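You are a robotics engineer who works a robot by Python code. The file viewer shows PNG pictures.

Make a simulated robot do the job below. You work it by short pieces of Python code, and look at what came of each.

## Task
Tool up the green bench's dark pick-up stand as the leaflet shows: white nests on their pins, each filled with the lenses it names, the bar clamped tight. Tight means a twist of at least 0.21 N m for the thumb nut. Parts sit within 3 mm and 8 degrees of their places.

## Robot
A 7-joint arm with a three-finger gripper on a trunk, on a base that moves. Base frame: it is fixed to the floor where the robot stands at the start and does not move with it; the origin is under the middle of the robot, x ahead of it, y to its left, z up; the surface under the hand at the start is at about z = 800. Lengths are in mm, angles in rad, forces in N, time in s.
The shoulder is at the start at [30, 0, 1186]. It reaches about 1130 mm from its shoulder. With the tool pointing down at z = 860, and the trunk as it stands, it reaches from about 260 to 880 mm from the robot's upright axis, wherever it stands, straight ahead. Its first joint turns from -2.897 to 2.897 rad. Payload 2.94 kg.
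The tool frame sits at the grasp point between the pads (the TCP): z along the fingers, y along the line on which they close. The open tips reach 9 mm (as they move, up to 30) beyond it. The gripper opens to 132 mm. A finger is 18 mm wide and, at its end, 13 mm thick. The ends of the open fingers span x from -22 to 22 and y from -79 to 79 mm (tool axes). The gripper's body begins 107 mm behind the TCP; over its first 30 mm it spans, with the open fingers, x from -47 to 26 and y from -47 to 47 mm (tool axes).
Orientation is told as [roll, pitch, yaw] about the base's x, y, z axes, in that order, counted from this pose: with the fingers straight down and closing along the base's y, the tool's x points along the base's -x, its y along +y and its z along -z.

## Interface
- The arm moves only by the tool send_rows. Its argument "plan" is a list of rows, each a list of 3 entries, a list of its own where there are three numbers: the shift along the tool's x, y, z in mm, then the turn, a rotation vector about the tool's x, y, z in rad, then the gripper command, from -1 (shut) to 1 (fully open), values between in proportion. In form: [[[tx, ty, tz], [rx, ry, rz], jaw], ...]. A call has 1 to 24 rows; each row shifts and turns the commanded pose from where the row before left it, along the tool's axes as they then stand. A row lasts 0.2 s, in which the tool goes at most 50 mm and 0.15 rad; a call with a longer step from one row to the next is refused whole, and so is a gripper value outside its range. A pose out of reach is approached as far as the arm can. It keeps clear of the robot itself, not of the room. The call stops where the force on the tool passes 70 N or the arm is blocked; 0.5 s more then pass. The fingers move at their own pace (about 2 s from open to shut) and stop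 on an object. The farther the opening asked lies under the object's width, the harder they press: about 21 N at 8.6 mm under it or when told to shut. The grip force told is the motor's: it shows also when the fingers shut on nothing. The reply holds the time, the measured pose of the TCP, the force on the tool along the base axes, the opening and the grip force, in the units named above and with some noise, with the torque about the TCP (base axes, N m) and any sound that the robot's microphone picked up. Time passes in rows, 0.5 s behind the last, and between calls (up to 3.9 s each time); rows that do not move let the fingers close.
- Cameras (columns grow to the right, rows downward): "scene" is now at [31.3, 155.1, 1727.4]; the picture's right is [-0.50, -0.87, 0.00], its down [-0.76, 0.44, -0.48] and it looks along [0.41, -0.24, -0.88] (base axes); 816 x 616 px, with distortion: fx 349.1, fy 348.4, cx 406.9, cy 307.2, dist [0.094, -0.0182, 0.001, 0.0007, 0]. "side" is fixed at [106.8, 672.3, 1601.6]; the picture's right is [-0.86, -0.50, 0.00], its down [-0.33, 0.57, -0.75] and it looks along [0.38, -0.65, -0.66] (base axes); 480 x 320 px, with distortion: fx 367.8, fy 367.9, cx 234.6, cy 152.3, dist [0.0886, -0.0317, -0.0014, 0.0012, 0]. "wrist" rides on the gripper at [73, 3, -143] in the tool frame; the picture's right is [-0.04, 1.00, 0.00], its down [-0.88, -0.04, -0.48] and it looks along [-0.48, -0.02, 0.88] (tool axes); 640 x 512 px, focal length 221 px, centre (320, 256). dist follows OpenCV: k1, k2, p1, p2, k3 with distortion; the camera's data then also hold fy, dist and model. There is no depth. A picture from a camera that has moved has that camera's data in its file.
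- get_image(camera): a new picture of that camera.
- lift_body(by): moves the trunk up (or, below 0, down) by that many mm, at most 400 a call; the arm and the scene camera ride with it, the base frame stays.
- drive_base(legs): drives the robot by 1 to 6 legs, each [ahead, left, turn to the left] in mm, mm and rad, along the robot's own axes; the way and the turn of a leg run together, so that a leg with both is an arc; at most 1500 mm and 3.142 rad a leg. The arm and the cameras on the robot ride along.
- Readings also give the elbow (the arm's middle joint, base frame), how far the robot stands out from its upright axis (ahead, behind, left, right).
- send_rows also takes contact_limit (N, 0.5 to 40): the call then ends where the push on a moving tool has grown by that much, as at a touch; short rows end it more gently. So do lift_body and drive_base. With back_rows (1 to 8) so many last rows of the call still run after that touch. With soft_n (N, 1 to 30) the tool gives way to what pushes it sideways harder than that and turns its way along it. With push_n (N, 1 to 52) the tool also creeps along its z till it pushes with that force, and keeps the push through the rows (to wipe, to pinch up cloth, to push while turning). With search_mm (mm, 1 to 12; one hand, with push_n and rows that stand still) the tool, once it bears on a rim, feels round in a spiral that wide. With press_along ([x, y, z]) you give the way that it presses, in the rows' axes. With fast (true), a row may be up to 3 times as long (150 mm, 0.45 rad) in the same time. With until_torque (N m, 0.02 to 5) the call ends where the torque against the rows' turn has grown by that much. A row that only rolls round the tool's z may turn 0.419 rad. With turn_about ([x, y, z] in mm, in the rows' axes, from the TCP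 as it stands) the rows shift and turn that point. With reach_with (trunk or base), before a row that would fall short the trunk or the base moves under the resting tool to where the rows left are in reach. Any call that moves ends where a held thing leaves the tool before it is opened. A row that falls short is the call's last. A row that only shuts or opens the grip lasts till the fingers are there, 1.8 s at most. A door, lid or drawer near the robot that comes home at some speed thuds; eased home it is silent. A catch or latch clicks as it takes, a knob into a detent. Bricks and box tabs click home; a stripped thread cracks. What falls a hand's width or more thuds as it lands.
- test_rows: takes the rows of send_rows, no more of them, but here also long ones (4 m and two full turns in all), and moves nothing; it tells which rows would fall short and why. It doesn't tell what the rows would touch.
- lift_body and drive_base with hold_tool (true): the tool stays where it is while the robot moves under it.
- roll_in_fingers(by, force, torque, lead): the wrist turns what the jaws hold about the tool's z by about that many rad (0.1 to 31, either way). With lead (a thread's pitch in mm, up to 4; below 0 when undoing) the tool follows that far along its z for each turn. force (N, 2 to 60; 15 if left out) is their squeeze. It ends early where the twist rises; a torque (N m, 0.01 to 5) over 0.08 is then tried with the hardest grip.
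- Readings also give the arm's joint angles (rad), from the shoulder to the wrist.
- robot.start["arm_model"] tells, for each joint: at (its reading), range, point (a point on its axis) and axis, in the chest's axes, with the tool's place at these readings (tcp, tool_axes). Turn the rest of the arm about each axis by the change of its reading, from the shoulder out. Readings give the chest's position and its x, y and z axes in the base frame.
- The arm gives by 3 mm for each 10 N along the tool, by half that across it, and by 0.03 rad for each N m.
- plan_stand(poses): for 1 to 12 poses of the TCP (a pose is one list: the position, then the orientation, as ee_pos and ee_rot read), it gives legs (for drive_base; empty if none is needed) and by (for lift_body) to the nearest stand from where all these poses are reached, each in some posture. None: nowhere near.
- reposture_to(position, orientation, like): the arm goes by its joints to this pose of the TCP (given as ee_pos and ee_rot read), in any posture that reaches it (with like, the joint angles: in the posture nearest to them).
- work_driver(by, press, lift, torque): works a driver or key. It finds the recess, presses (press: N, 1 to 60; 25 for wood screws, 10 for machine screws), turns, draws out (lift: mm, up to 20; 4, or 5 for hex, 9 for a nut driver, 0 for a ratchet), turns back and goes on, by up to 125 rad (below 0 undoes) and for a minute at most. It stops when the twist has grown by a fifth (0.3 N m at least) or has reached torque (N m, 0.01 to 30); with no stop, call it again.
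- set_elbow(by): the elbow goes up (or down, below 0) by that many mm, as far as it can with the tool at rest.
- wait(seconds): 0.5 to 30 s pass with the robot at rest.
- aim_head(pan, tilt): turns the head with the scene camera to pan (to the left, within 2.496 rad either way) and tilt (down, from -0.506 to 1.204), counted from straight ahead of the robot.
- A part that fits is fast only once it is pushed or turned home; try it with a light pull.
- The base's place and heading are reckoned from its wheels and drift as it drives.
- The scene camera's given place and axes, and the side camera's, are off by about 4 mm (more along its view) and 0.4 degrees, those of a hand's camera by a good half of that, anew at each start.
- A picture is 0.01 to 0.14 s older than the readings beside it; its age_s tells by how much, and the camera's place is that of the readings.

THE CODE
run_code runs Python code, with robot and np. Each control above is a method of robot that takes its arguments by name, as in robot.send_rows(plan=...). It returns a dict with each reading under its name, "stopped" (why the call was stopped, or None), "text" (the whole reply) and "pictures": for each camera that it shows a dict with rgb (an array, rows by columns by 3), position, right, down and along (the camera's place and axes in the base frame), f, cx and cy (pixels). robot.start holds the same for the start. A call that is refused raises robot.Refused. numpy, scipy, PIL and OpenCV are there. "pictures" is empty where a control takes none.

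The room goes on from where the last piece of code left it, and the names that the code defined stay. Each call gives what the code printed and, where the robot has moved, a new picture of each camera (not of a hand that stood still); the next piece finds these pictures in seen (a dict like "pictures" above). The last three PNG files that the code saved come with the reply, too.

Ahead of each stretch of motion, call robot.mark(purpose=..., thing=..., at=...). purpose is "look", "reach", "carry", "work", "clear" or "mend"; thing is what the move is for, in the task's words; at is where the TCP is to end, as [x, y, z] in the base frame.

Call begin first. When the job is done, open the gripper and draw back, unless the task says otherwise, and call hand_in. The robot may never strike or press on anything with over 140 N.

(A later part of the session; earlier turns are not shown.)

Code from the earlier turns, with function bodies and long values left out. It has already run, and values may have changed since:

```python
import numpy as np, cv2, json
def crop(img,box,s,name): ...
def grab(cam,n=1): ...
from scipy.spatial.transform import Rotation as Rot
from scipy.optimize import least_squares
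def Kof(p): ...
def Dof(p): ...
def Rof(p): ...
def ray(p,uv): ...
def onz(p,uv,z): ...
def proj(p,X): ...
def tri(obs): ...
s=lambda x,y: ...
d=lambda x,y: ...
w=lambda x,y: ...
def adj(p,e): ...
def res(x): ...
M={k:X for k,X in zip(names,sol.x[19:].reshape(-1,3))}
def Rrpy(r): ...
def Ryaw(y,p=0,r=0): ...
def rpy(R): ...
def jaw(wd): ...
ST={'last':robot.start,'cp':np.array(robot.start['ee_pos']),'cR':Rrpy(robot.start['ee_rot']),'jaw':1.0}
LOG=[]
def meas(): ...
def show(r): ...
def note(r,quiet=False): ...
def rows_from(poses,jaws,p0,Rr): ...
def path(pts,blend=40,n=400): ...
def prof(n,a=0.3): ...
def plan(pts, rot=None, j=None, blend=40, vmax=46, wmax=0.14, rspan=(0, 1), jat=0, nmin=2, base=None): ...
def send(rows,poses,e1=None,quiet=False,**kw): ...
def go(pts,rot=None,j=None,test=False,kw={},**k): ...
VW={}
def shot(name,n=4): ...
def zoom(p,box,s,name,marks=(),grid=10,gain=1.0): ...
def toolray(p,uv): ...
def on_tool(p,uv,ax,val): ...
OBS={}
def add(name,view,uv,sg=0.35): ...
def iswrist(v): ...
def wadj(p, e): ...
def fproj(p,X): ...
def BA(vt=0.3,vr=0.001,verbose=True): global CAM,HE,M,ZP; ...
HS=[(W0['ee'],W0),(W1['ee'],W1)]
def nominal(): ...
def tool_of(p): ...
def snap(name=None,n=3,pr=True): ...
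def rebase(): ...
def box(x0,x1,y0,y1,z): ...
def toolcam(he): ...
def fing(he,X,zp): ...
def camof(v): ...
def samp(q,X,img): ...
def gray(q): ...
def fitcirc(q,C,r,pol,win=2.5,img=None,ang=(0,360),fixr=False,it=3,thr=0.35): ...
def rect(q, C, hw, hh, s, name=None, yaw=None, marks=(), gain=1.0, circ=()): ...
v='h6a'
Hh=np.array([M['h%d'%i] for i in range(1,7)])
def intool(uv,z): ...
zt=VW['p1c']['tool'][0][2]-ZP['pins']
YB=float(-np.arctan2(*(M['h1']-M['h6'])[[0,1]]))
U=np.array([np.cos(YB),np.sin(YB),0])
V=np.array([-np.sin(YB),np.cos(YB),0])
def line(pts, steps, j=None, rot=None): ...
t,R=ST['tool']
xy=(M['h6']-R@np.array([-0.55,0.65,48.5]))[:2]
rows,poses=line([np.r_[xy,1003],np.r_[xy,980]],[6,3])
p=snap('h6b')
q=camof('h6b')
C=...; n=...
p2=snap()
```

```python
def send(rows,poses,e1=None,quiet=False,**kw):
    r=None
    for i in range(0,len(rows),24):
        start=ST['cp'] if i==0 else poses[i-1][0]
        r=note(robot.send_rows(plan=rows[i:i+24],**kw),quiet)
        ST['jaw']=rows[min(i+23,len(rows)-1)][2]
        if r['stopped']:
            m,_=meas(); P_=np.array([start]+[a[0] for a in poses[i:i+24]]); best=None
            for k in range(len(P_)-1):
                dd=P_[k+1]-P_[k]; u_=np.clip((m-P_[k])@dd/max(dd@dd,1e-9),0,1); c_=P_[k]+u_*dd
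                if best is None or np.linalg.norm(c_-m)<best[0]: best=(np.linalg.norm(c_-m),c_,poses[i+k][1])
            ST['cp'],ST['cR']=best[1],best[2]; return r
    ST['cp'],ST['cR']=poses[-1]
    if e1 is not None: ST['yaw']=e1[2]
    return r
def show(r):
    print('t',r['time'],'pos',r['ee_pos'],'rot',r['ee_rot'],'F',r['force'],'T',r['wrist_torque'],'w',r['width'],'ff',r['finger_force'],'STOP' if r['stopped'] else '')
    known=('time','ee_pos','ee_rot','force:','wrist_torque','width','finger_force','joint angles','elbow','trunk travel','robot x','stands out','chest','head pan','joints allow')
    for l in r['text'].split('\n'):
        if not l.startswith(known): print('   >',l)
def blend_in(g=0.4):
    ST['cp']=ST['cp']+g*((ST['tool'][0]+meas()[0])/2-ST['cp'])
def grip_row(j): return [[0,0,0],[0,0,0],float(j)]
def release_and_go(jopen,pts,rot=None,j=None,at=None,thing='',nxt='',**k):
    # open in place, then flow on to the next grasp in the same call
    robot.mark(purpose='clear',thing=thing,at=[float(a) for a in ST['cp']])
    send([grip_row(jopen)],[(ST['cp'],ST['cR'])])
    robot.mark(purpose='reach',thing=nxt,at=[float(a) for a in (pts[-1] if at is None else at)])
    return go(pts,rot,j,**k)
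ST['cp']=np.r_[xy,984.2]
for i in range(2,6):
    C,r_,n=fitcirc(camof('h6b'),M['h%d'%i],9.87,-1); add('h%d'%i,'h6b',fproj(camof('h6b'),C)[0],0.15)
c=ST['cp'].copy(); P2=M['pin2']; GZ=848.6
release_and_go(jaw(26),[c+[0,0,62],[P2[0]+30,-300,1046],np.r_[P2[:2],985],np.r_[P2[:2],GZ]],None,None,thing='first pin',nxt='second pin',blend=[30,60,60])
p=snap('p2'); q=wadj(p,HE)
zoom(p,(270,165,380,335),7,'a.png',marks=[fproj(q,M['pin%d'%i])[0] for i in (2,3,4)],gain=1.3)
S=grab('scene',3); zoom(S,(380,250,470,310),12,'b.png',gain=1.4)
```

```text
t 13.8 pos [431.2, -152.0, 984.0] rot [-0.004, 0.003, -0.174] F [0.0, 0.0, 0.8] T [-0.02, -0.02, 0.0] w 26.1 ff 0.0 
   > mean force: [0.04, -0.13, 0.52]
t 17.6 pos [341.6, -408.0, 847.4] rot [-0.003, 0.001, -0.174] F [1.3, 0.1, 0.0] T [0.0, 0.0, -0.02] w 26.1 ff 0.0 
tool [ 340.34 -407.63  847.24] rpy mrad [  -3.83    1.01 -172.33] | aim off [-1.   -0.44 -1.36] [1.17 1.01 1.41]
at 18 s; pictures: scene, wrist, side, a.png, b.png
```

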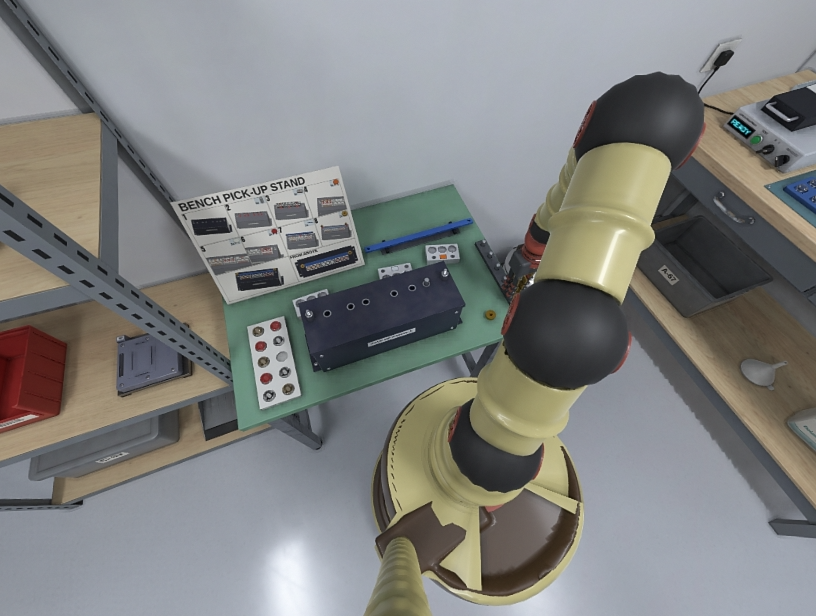

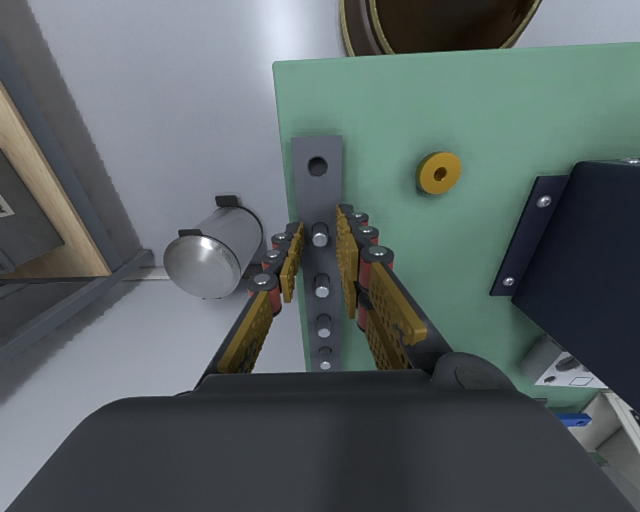

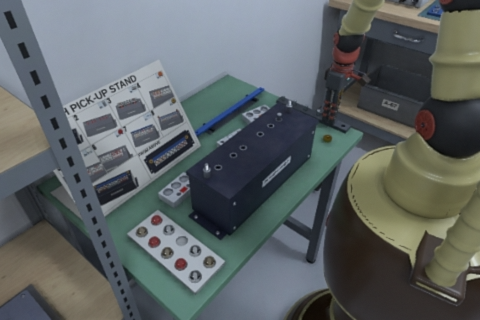

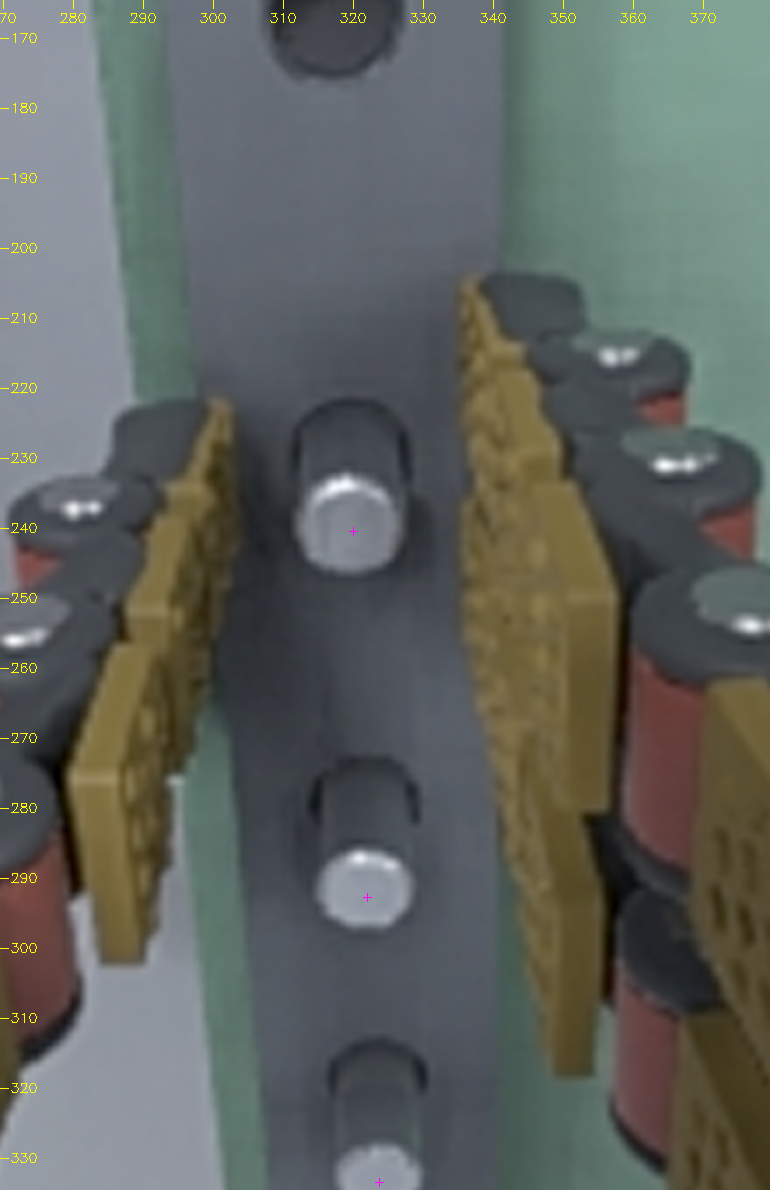

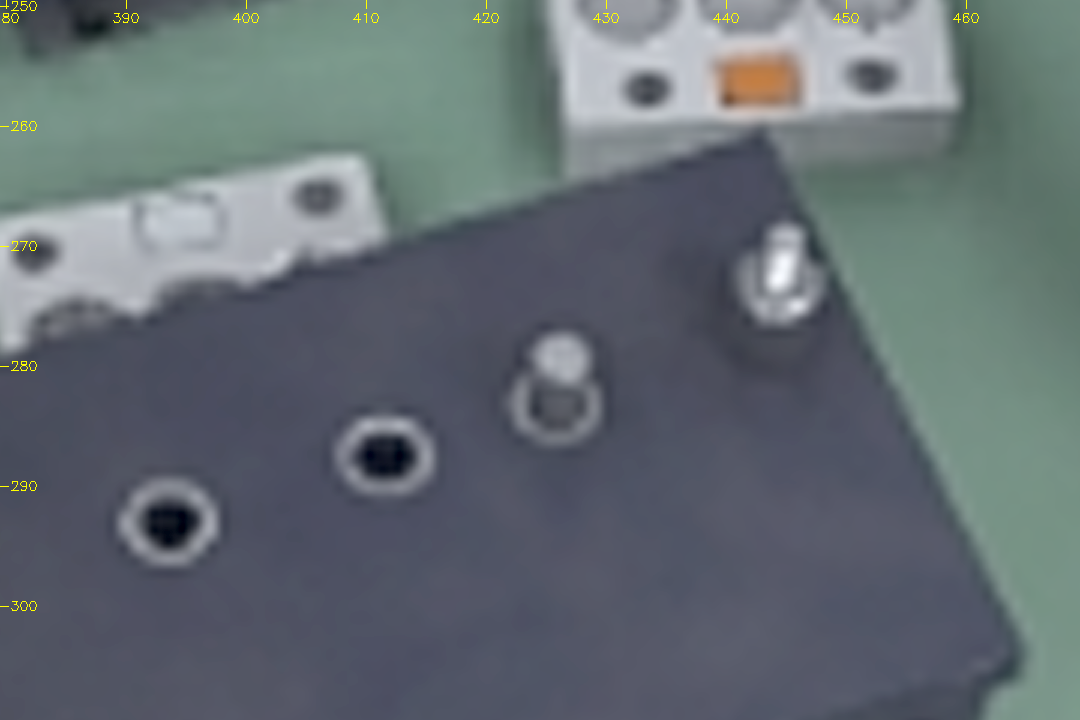

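```python
def refine_pose(p,lm,vt=0.8,vr=0.0015):
    # lm: list of (world point, measured pixel, sigma); returns corrected camera and tool pose
    q=wadj(p,HE); X=np.array([a[0] for a in lm]); uv=np.array([a[1] for a in lm]); sg=np.array([a[2] for a in lm])[:,None]
    so=least_squares(lambda e:np.r_[((fproj(adj(q,e),X)-uv)/sg).ravel(),e[:3]/vt,e[3:]/vr],np.zeros(6),x_scale=[1,1,1,.002,.002,.002],loss='soft_l1',f_scale=2)
    q2=adj(q,so.x); tc=toolcam(HE); R=Rof(q2).T@Rof(tc); t=q2['position']-R@tc['position']
    return q2,(t,R),float(np.sqrt(((fproj(q2,X)-uv)**2).mean()))
def rings(p,idx,name=None,minn=30):
    q=wadj(p,HE); lm=[]
    for i in idx:
        uv=fproj(q,M['h%d'%i])[0]
        if not(14<uv[0]<626): continue
        C,r_,n=fitcirc(q,M['h%d'%i],9.87,-1,fixr=True)
        if n>=minn:
            sg=0.12 if n>60 else 0.3; lm.append((M['h%d'%i],fproj(q,C)[0],sg))
            if name: add('h%d'%i,name,lm[-1][1],max(sg,.15))
    return lm
def pin_carry(i,nm):
    robot.mark(purpose='reach',thing=nm,at=[float(a) for a in ST['cp']])
    r=send([grip_row(-1)],[(ST['cp'],ST['cR'])])
    if not 8.5<r['width']<12: print('odd grip'); return
    c=ST['cp'].copy(); h=M['h%d'%i]
    robot.mark(purpose='carry',thing=nm,at=[float(h[0]),float(h[1]),984.])
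    go([c+[0,0,120],[c[0]+0.2*(h[0]-c[0]),-285,1058],np.r_[h[:2],1058],np.r_[h[:2]-0.5*U[:2]-0.7*V[:2],1012]],None,None,blend=[70,60,35])
    p=snap('h%da'%i); lm=rings(p,range(1,i+1),'h%da'%i); q2,tl,e=refine_pose(p,lm); ST['vis']=tl
    print('rings',len(lm),'rms',round(e,2),'tool by rings',tl[0],'minus aim',tl[0]-ST['cp'])
    zoom(p,(270,185,380,285),8,'a.png',marks=[fproj(q2,h)[0],(320.2,238.9)],gain=1.3)
blend_in(); pin_carry(5,'second pin')
```

```text
t 18.8 pos [341.5, -407.6, 847.8] rot [-0.003, 0.001, -0.174] F [0.0, -0.9, -0.9] T [-0.01, 0.01, -0.01] w 10.5 ff 21.3 
   > mean force: [-0.04, -0.12, 0.01]
t 23.0 pos [437.7, -111.7, 1011.9] rot [-0.004, 0.001, -0.174] F [-0.2, 0.4, -0.7] T [0.0, -0.03, 0.02] w 10.2 ff 20.4 
tool [ 438.54 -110.74 1013.27] rpy mrad [  -4.43    3.18 -172.97] | aim off [-0.99  1.62  1.27] [0.57 3.18 0.77]
rings 5 rms 0.07 tool by rings [ 439.   -111.66 1012.54] minus aim [-0.53  0.69  0.54]
at 23 s; pictures: scene, wrist, side, a.png
```

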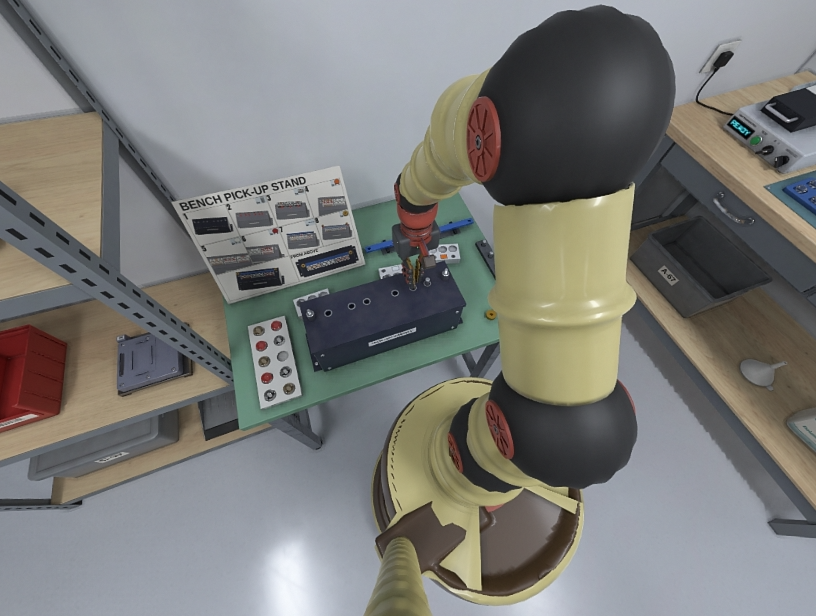

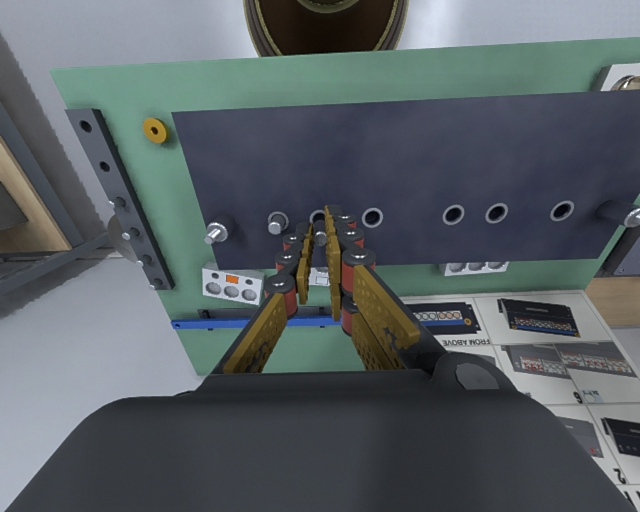

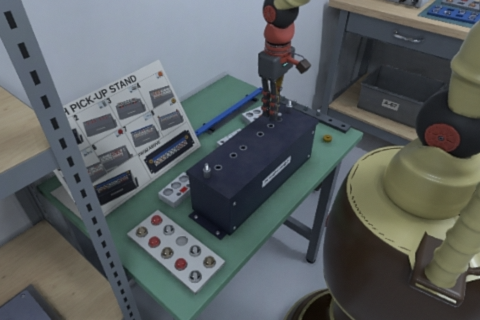

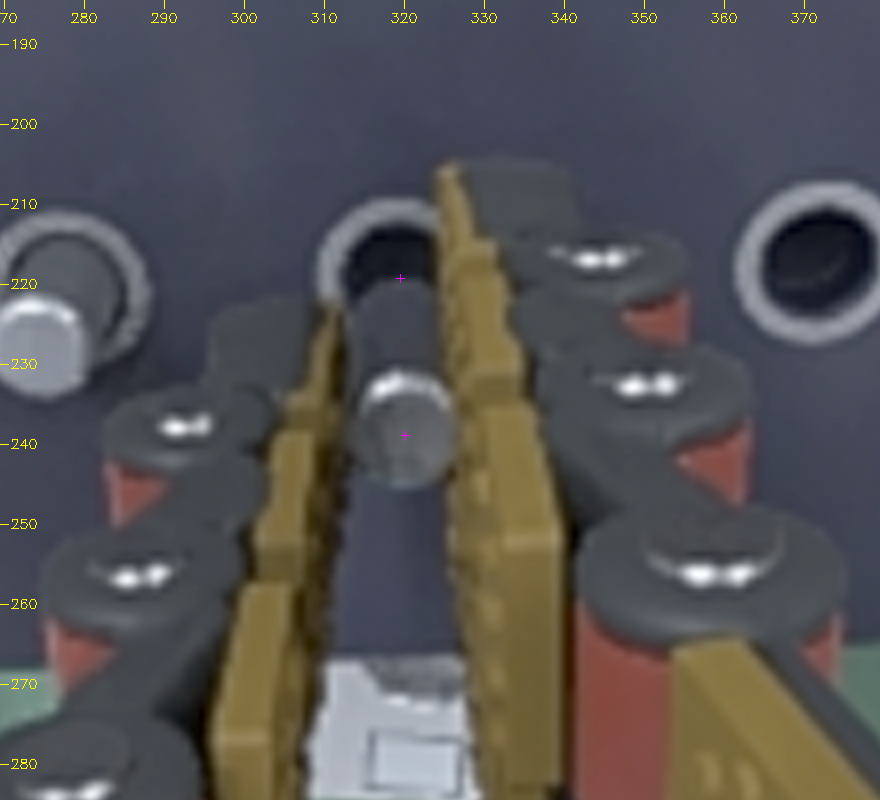

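```python
def pin_insert(i):
    t,R=ST['vis']; ST['cp']=t.copy()
    xy=(M['h%d'%i]-R@np.array([-0.55,0.65,48.5]))[:2]
    rows,poses=line([np.r_[xy,1002],np.r_[xy,980]],[5,4])
    r=send(rows,poses,contact_limit=6)
    return bool(r['stopped']) and r['ee_pos'][2]<986.5
def next_pin(k,a,b):
    c=ST['cp'].copy(); P_=M['pin%d'%k]
    release_and_go(jaw(26),[c+[0,0,62],[P_[0]+0.25*(c[0]-P_[0]),-300,1046],np.r_[P_[:2],985],np.r_[P_[:2],GZ]],None,None,thing=a,nxt=b,blend=[30,60,60])
    p=snap('p%d'%k); q=wadj(p,HE)
    zoom(p,(270,195,380,285),8,'a.png',marks=[(320.2,238.9)],gain=1.3)
if pin_insert(5): next_pin(3,'second pin','third pin')
```

```text
t 25.4 pos [439.3, -112.3, 982.6] rot [-0.003, 0.001, -0.174] F [-0.6, 1.2, 1.5] T [0.03, 0.0, -0.01] w 10.2 ff 20.9 STOP
   > stopped in row 9: the force on the tool changed by as much as was asked; the commanded pose now lies on the row's line, as far along as the tool got
t 26.4 pos [438.9, -112.5, 982.1] rot [-0.003, 0.003, -0.174] F [0.7, 0.7, -0.4] T [-0.02, 0.01, 0.02] w 25.9 ff 0.0 
   > mean force: [-0.03, 0.4, 0.73]
t 30.6 pos [390.2, -416.2, 848.3] rot [-0.003, 0.003, -0.174] F [-0.4, 0.4, 0.9] T [-0.01, 0.0, 0.02] w 25.9 ff 0.0 
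tool [ 390.15 -417.66  849.65] rpy mrad [  -3.25    2.44 -174.99] | aim off [-0.23 -1.47  1.05] [ 1.75  2.44 -1.25]
at 31 s; pictures: scene, wrist, side, a.png
```

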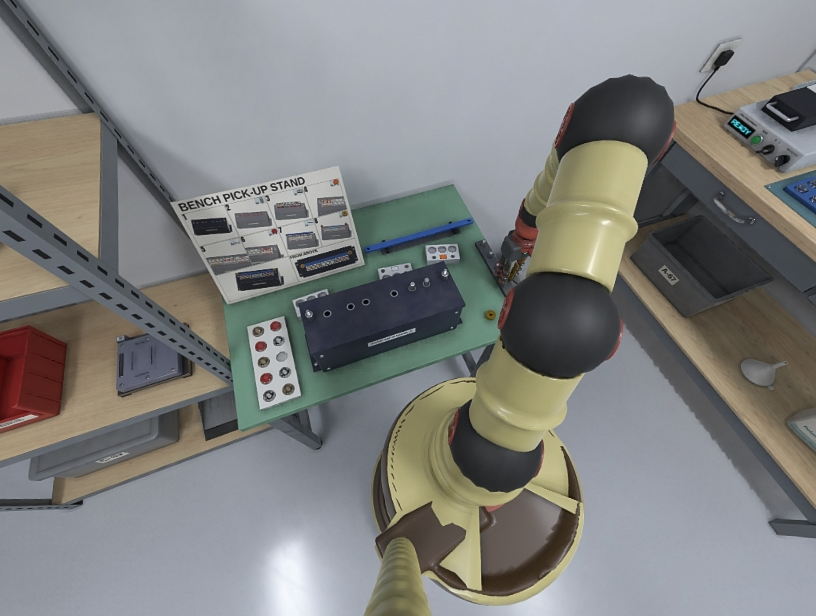

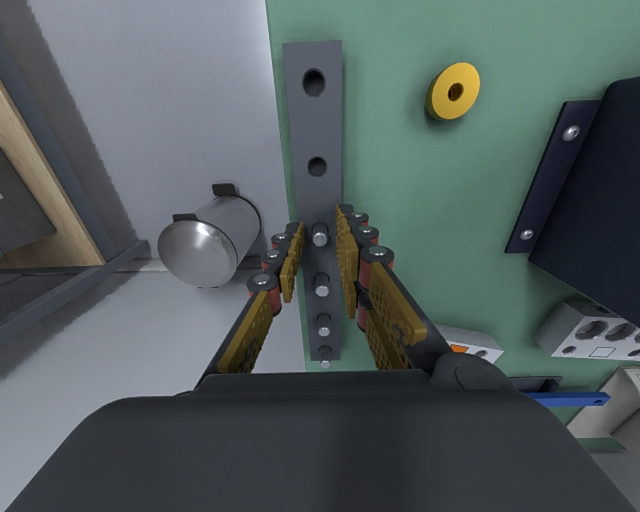

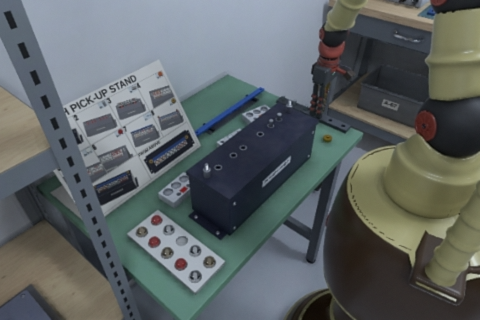

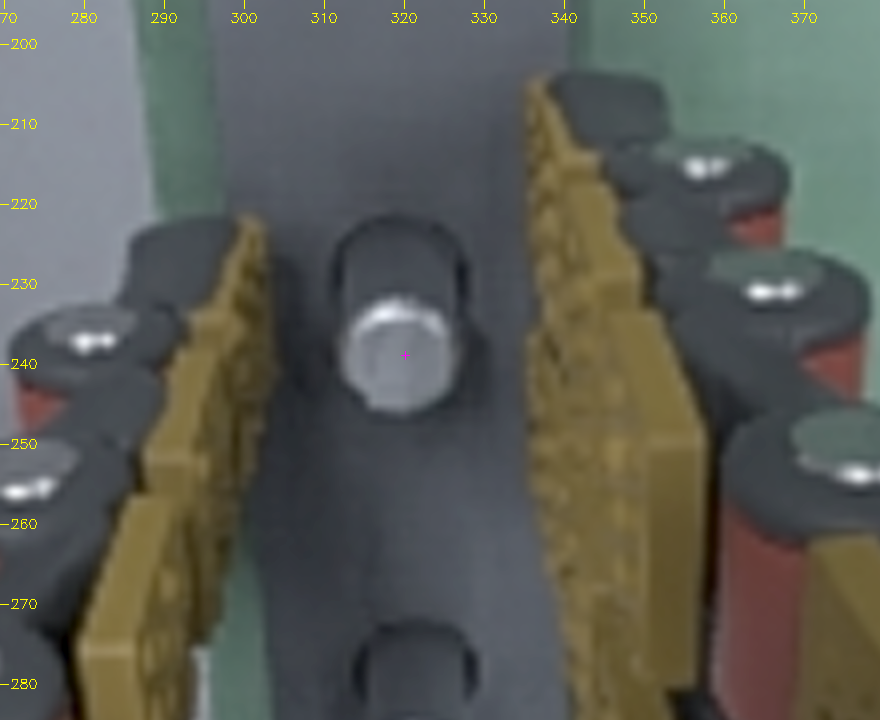

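```python
pin_carry(4,'third pin')
```

```text
t 31.6 pos [390.1, -416.4, 848.4] rot [-0.001, 0.003, -0.174] F [0.0, 0.0, -0.5] T [0.02, 0.0, 0.02] w 10.9 ff 21.0 
   > mean force: [0.25, -0.34, 0.08]
t 36.1 pos [448.9, -65.8, 1012.8] rot [-0.004, 0.001, -0.174] F [-0.1, 0.6, 0.0] T [0.03, 0.05, 0.0] w 10.9 ff 20.8 
tool [ 447.65  -64.82 1013.2 ] rpy mrad [  -4.34   -0.06 -173.93] | aim off [-0.85 -1.61  1.2 ] [ 0.66 -0.06 -0.19]
rings 4 rms 0.07 tool by rings [ 448.94  -65.15 1013.43] minus aim [ 0.44 -1.93  1.43]
at 36 s; pictures: scene, wrist, side, a.png
```

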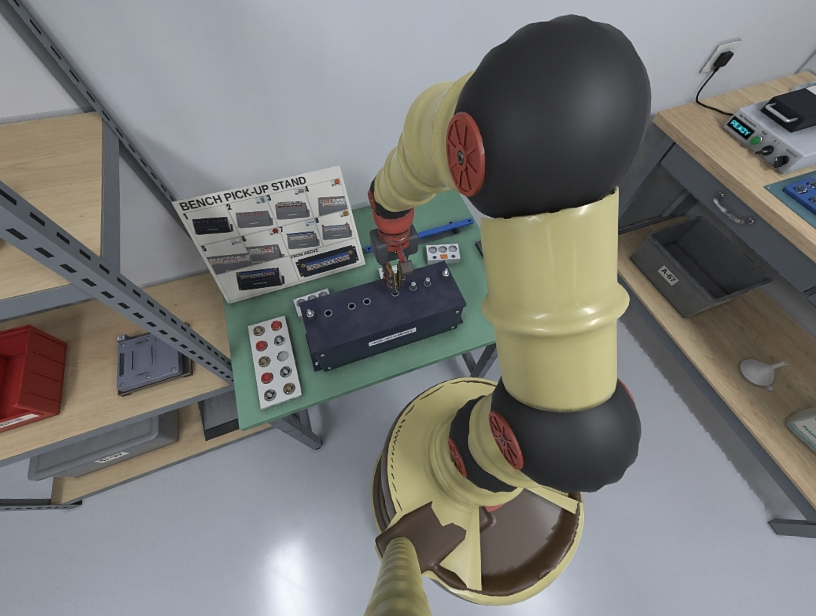

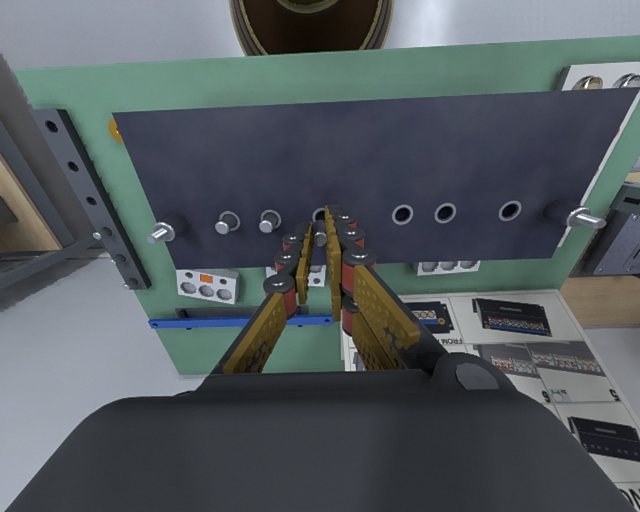

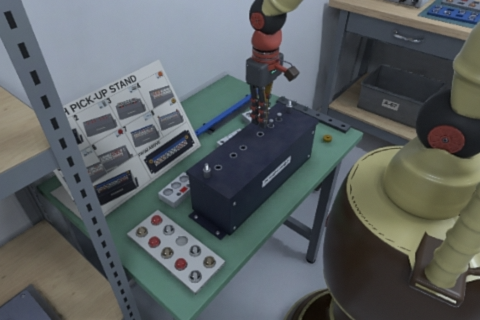

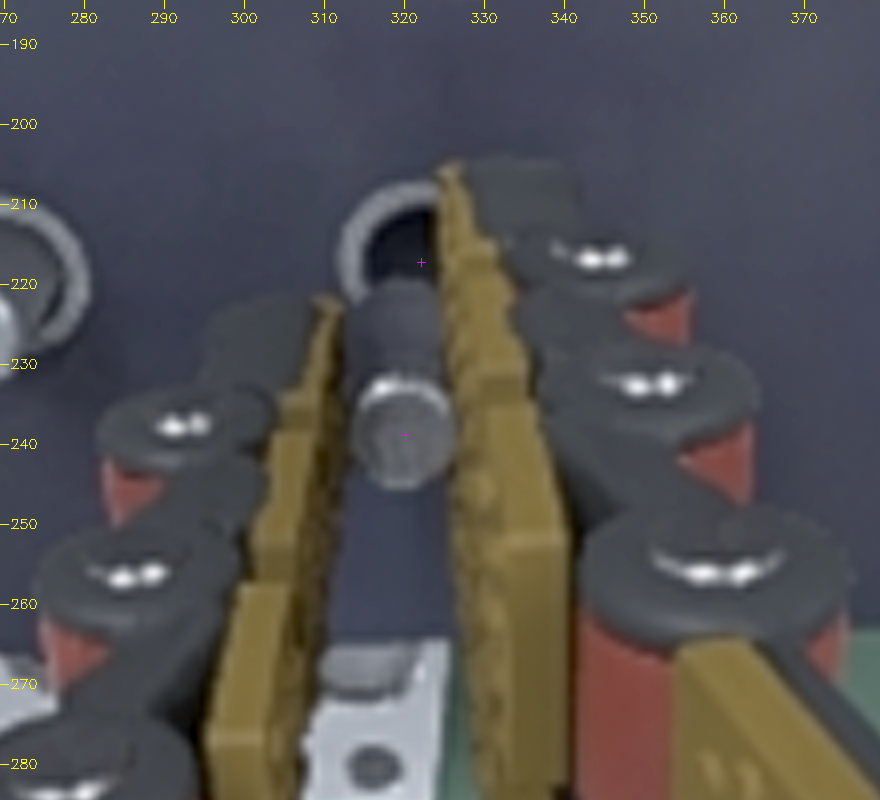

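```python
def vis(idx):
    p=snap(); lm=rings(p,idx); q2,tl,e=refine_pose(p,lm); ST['vis']=tl
    print('rings',len(lm),'rms',round(e,2),'tool by rings',tl[0],'minus aim',tl[0]-ST['cp']); return p,q2
vis(range(1,5))
if pin_insert(4): next_pin(4,'third pin','fourth pin')
```

```text
tool [ 447.65  -64.82 1013.2 ] rpy mrad [  -4.34   -0.06 -173.93] | aim off [-0.85 -1.61  1.2 ] [ 0.66 -0.06 -0.19]
rings 4 rms 0.07 tool by rings [ 448.93  -65.15 1013.44] minus aim [ 0.43 -1.93  1.44]
t 38.6 pos [448.2, -63.9, 986.4] rot [-0.004, 0.002, -0.174] F [-0.3, -1.0, -0.3] T [-0.04, -0.04, 0.01] w 10.1 ff 21.0 STOP
   > stopped in row 9: the force on the tool changed by as much as was asked; the commanded pose now lies on the row's line, as far along as the tool got
t 39.5 pos [446.8, -62.0, 985.4] rot [-0.004, 0.002, -0.174] F [-0.2, 0.3, 0.2] T [0.0, -0.04, 0.01] w 25.8 ff 0.1 
   > mean force: [0.67, -0.4, -0.24]
t 43.4 pos [440.1, -425.7, 848.4] rot [-0.003, 0.002, -0.174] F [1.0, -0.8, -0.2] T [0.0, 0.0, -0.01] w 25.8 ff 0.1 
tool [ 439.26 -426.76  845.79] rpy mrad [  -3.97    2.2  -171.91] | aim off [-0.2  -1.63 -2.81] [1.03 2.2  1.83]
at 43 s; pictures: scene, wrist, side, a.png
```

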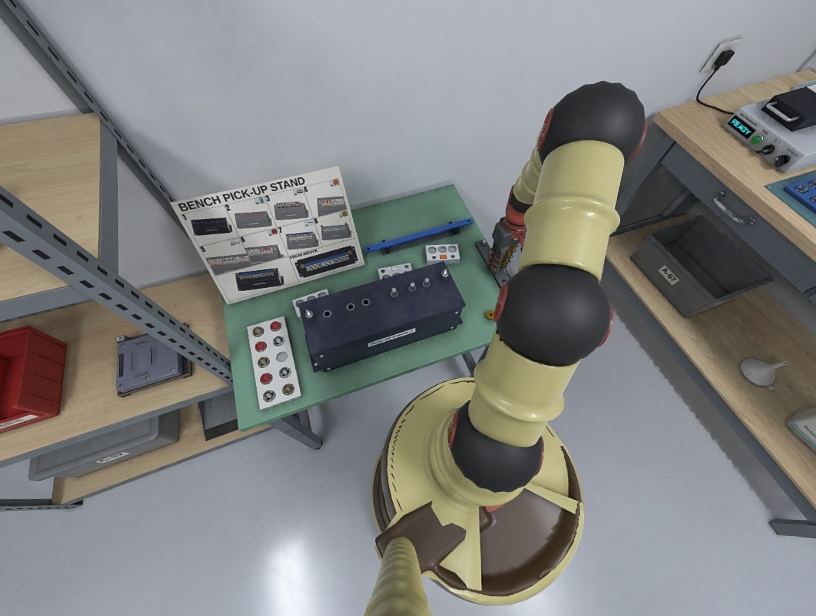

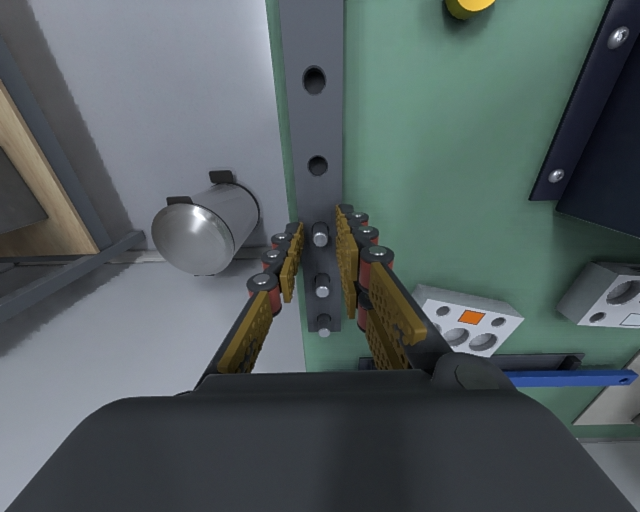

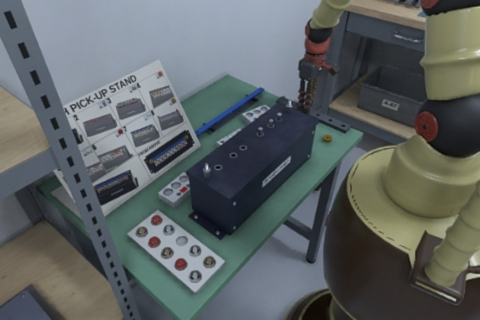

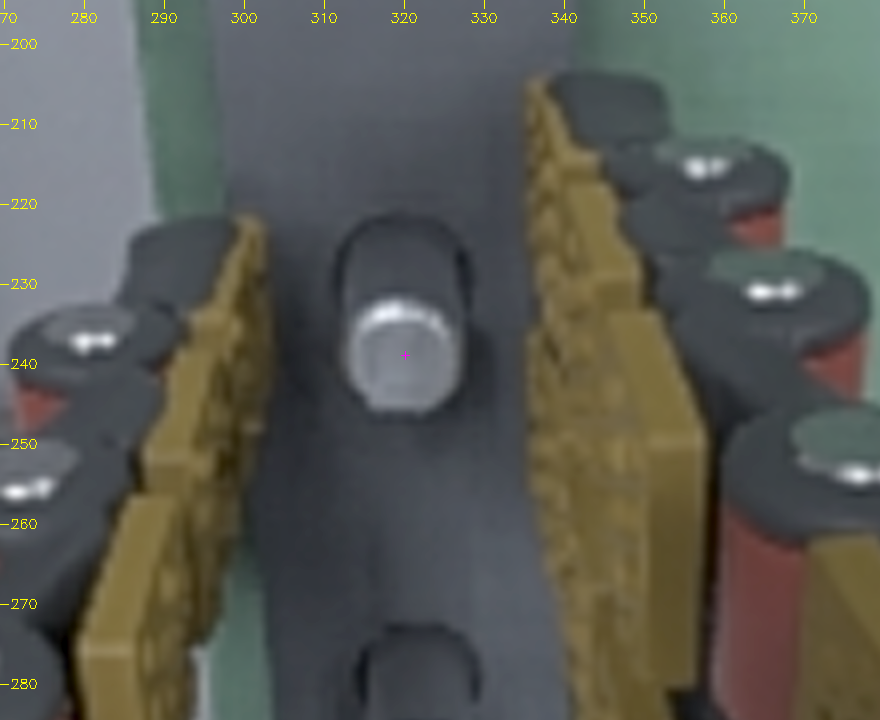

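```python
pin_carry(3,'fourth pin')
p=VW['h3a']; q2,_,_=refine_pose(p,rings(p,range(1,4)))
zoom(p,(70,190,290,310),6,'b.png',marks=[fproj(q2,M['h%d'%i]+[0,0,20])[0] for i in (4,5,6)],gain=1.2)
```

```text
t 44.9 pos [439.8, -425.4, 848.3] rot [-0.004, 0.002, -0.174] F [1.7, -1.8, -0.2] T [-0.14, -0.01, 0.03] w 10.3 ff 20.5 
   > mean force: [0.11, -0.34, 0.06]
t 49.9 pos [462.2, 12.6, 1010.2] rot [-0.004, 0.003, -0.174] F [-0.2, 0.0, -0.6] T [0.01, 0.02, 0.04] w 10.3 ff 20.8 
tool [ 462.97   11.68 1010.69] rpy mrad [  -5.86    1.85 -173.88] | aim off [ 0.8   0.03 -1.31] [-0.86  1.85 -0.14]
rings 3 rms 0.11 tool by rings [ 463.83   12.25 1010.03] minus aim [ 1.66  0.6  -1.97]
at 50 s; pictures: scene, wrist, side, a.png, b.png
```

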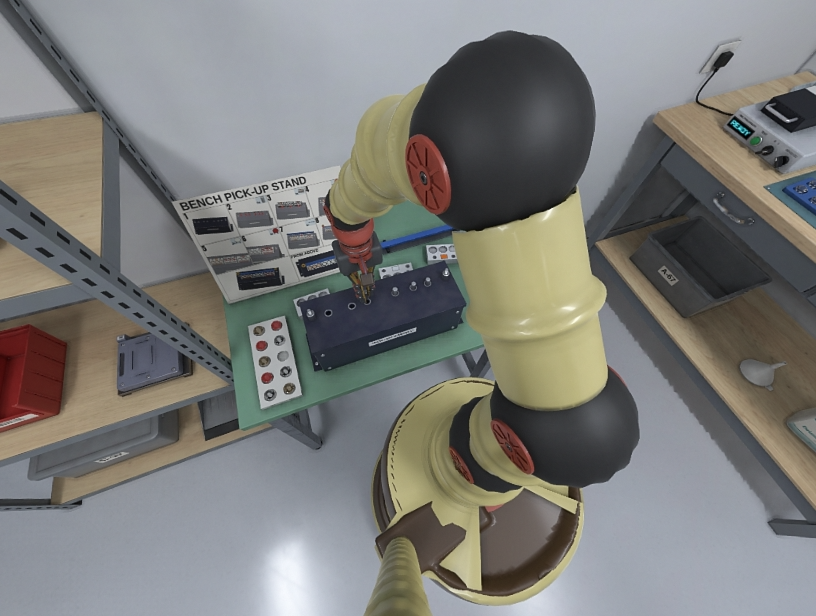

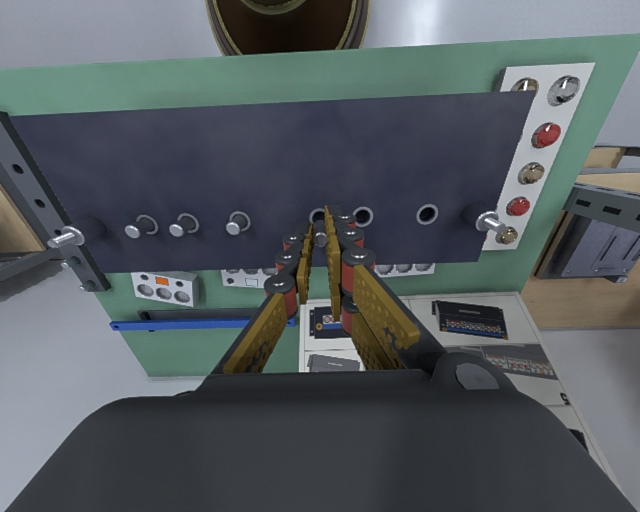

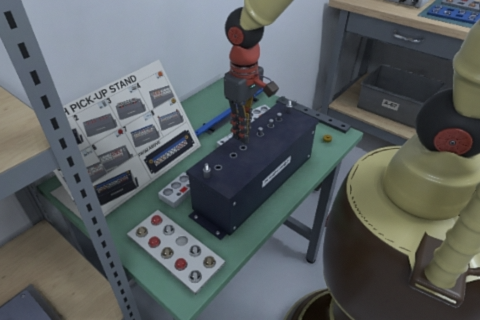

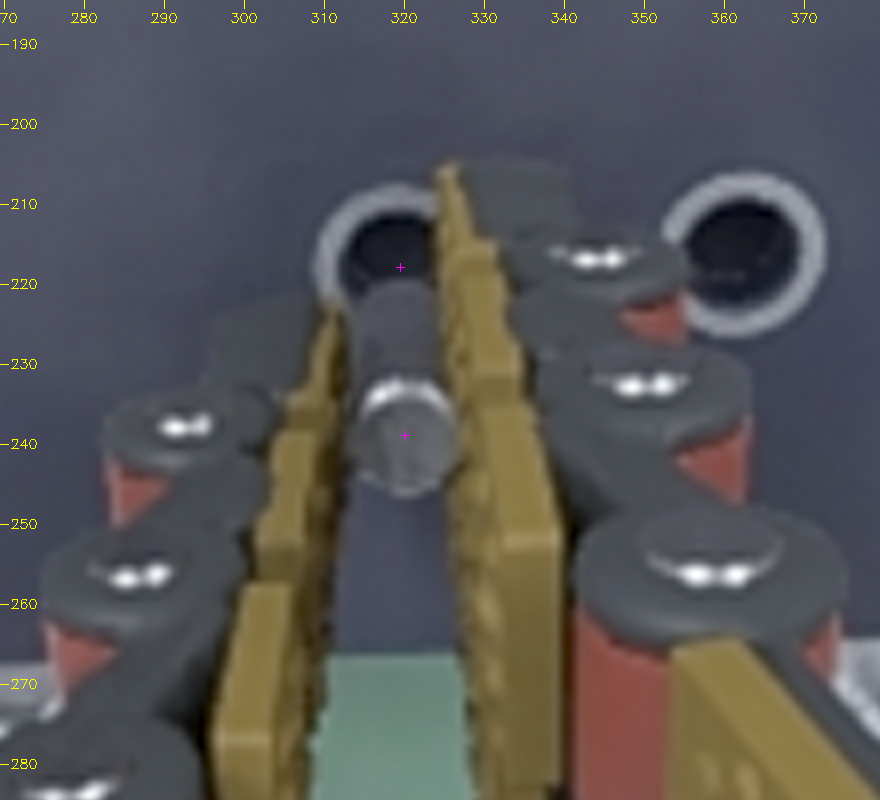

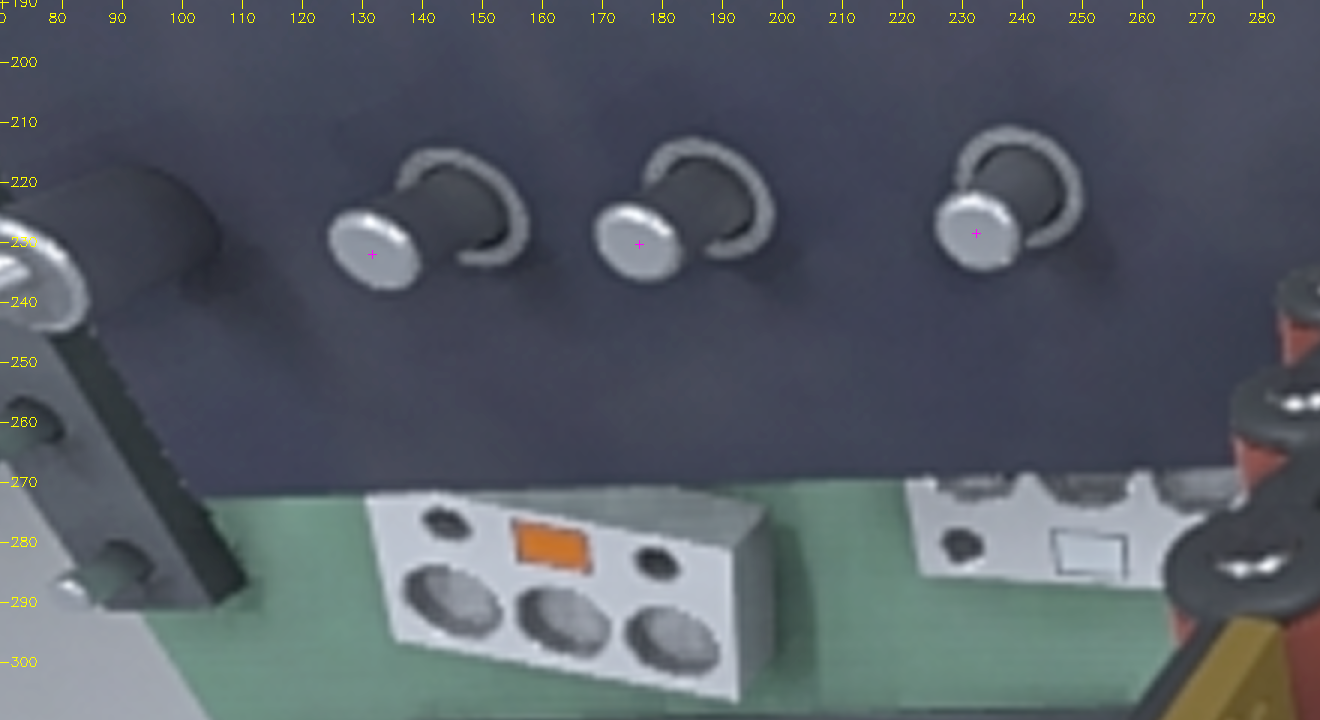

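```python
if pin_insert(3): next_pin(5,'fourth pin','fifth pin')
```

```text
t 51.8 pos [460.6, 11.3, 981.5] rot [-0.003, 0.0, -0.174] F [2.2, 1.0, 2.9] T [0.06, -0.05, 0.04] w 10.3 ff 21.0
at 52 s; pictures: scene, wrist, side
```

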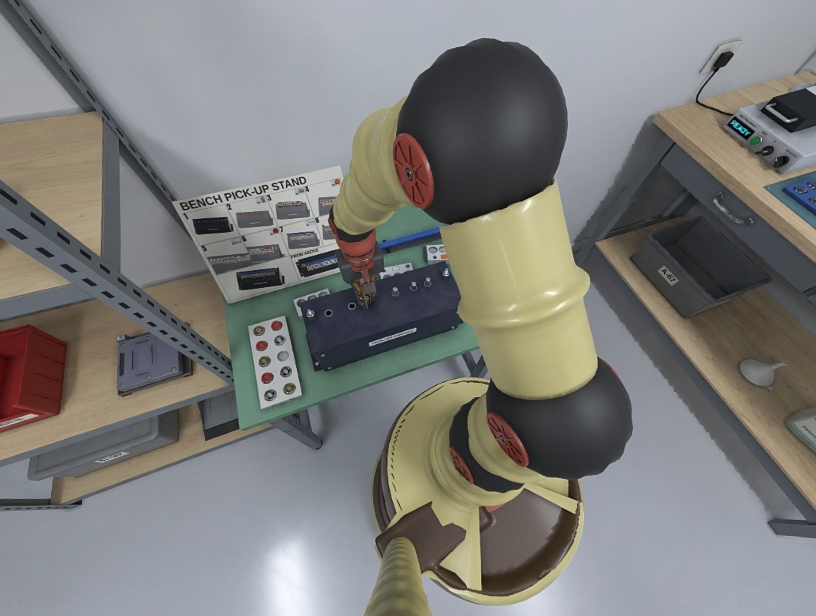

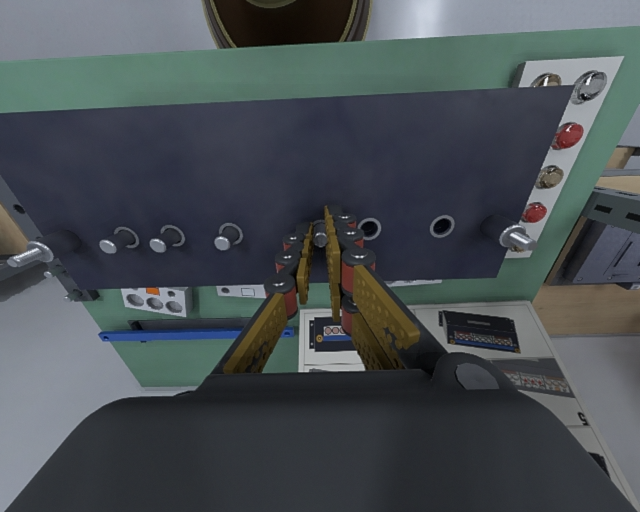

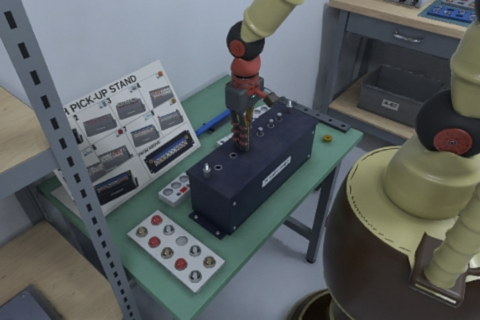

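```python
def pin_insert(i):
    t,R=ST['vis']; ST['cp']=0.7*t+0.3*ST['cp']
    xy=(M['h%d'%i]-R@np.array([-0.55,0.65,48.5]))[:2]
    rows,poses=line([np.r_[xy,1002],np.r_[xy,979]],[5,4])
    r=send(rows,poses,contact_limit=6)
    return r['ee_pos'][2]<987
ST['cp']=ST['cp']+np.array([-0.7,-0.1,0.6])
next_pin(5,'fourth pin','fifth pin')
```

```text
t 52.8 pos [461.0, 12.3, 980.9] rot [-0.004, 0.0, -0.174] F [-0.5, 0.5, -1.0] T [0.02, 0.02, 0.03] w 26.0 ff 0.0 
   > mean force: [0.71, 0.09, 1.0]
t 57.8 pos [486.6, -434.3, 847.8] rot [-0.003, 0.0, -0.174] F [-0.4, -0.7, 0.0] T [0.02, -0.05, 0.01] w 26.0 ff 0.0 
tool [ 486.39 -432.08  848.5 ] rpy mrad [  -2.81   -0.55 -174.57] | aim off [-1.98  1.99 -0.1 ] [ 2.19 -0.55 -0.83]
at 58 s; pictures: scene, wrist, side, a.png
```

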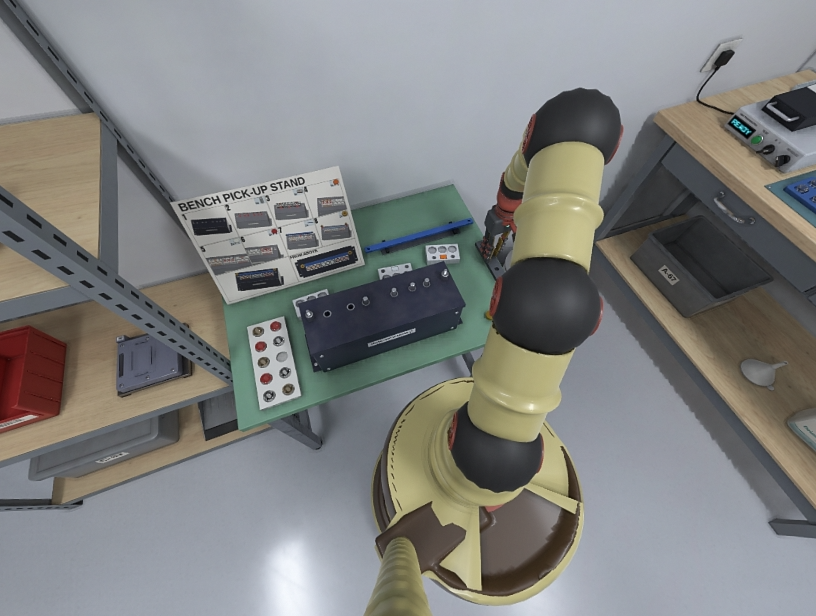

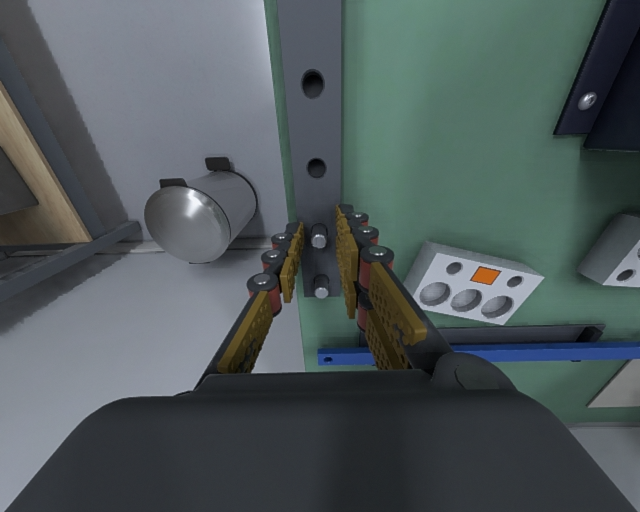

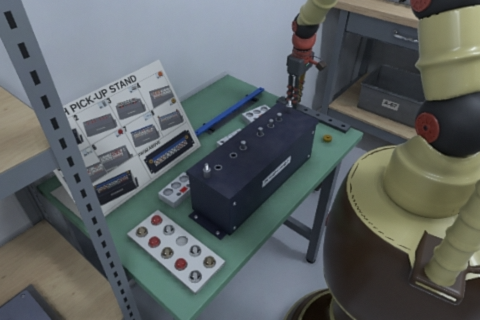

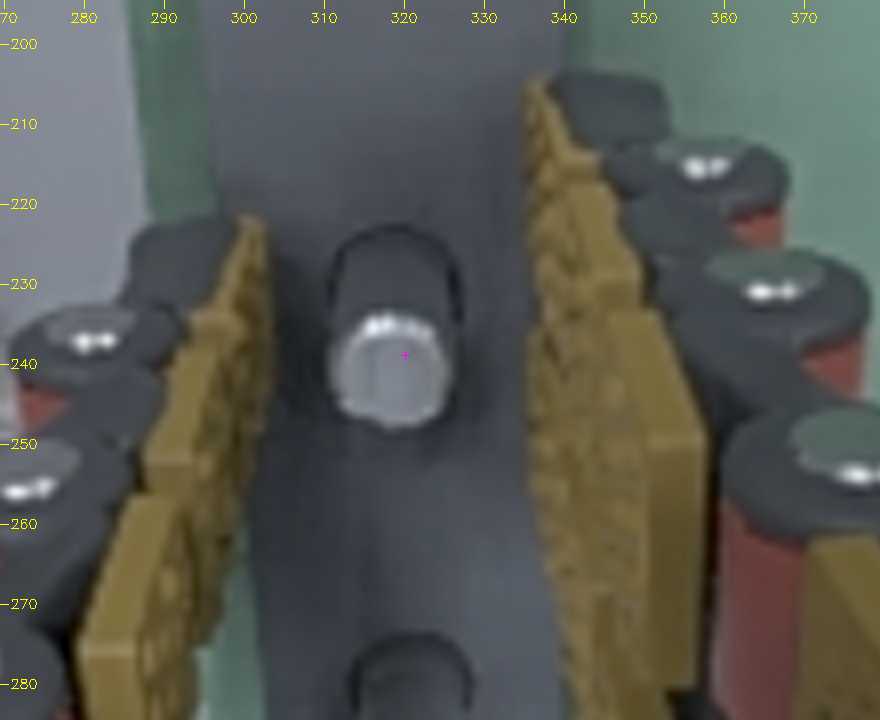

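```python
def close_with(dxyz,j=-1.0):
    c=ST['cp']+np.array(dxyz); poses=[(c,ST['cR'])]*2
    return send(rows_from(poses,[j,j],ST['cp'],ST['cR']),poses)
def pin_carry(i,nm,duv=(0,0)):
    robot.mark(purpose='reach',thing=nm,at=[float(a) for a in ST['cp']])
    c0=ST['cp'].copy(); r=close_with(duv[0]*U+duv[1]*V); ST['cp']=c0
    if not 8.5<r['width']<12: print('odd grip'); return
    c=ST['cp'].copy(); h=M['h%d'%i]
    robot.mark(purpose='carry',thing=nm,at=[float(h[0]),float(h[1]),984.])
    go([c+[0,0,120],[c[0]+0.2*(h[0]-c[0]),-300,1060],np.r_[h[:2],1058],np.r_[h[:2]-0.5*U[:2]-0.7*V[:2],1012]],None,None,blend=[70,60,35])
    p=snap('h%da'%i); lm=rings(p,range(1,7),'h%da'%i); q2,tl,e=refine_pose(p,lm); ST['vis']=tl
    print('rings',len(lm),'rms',round(e,2),'tool by rings',tl[0],'minus aim',tl[0]-ST['cp'])
    zoom(p,(270,185,380,285),8,'a.png',marks=[fproj(q2,h)[0],(320.2,238.9)],gain=1.3)
pin_carry(2,'fifth pin',(1.4,-1.0))
```

```text
t 58.7 pos [488.0, -433.6, 847.8] rot [-0.002, 0.001, -0.173] F [0.4, 0.6, -0.4] T [0.02, 0.01, -0.02] w 10.3 ff 20.7 
t 63.8 pos [470.3, 49.7, 1012.3] rot [-0.004, 0.001, -0.173] F [0.1, -0.7, -0.4] T [-0.03, 0.0, 0.02] w 10.3 ff 21.4 
tool [ 469.8    48.43 1011.78] rpy mrad [  -5.63    0.44 -175.63] | aim off [ 0.36 -2.65 -0.22] [-0.63  0.44 -1.89]
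rings 5 rms 0.07 tool by rings [ 471.45   48.71 1011.52] minus aim [ 2.   -2.38 -0.48]
at 64 s; pictures: scene, wrist, side, a.png
```

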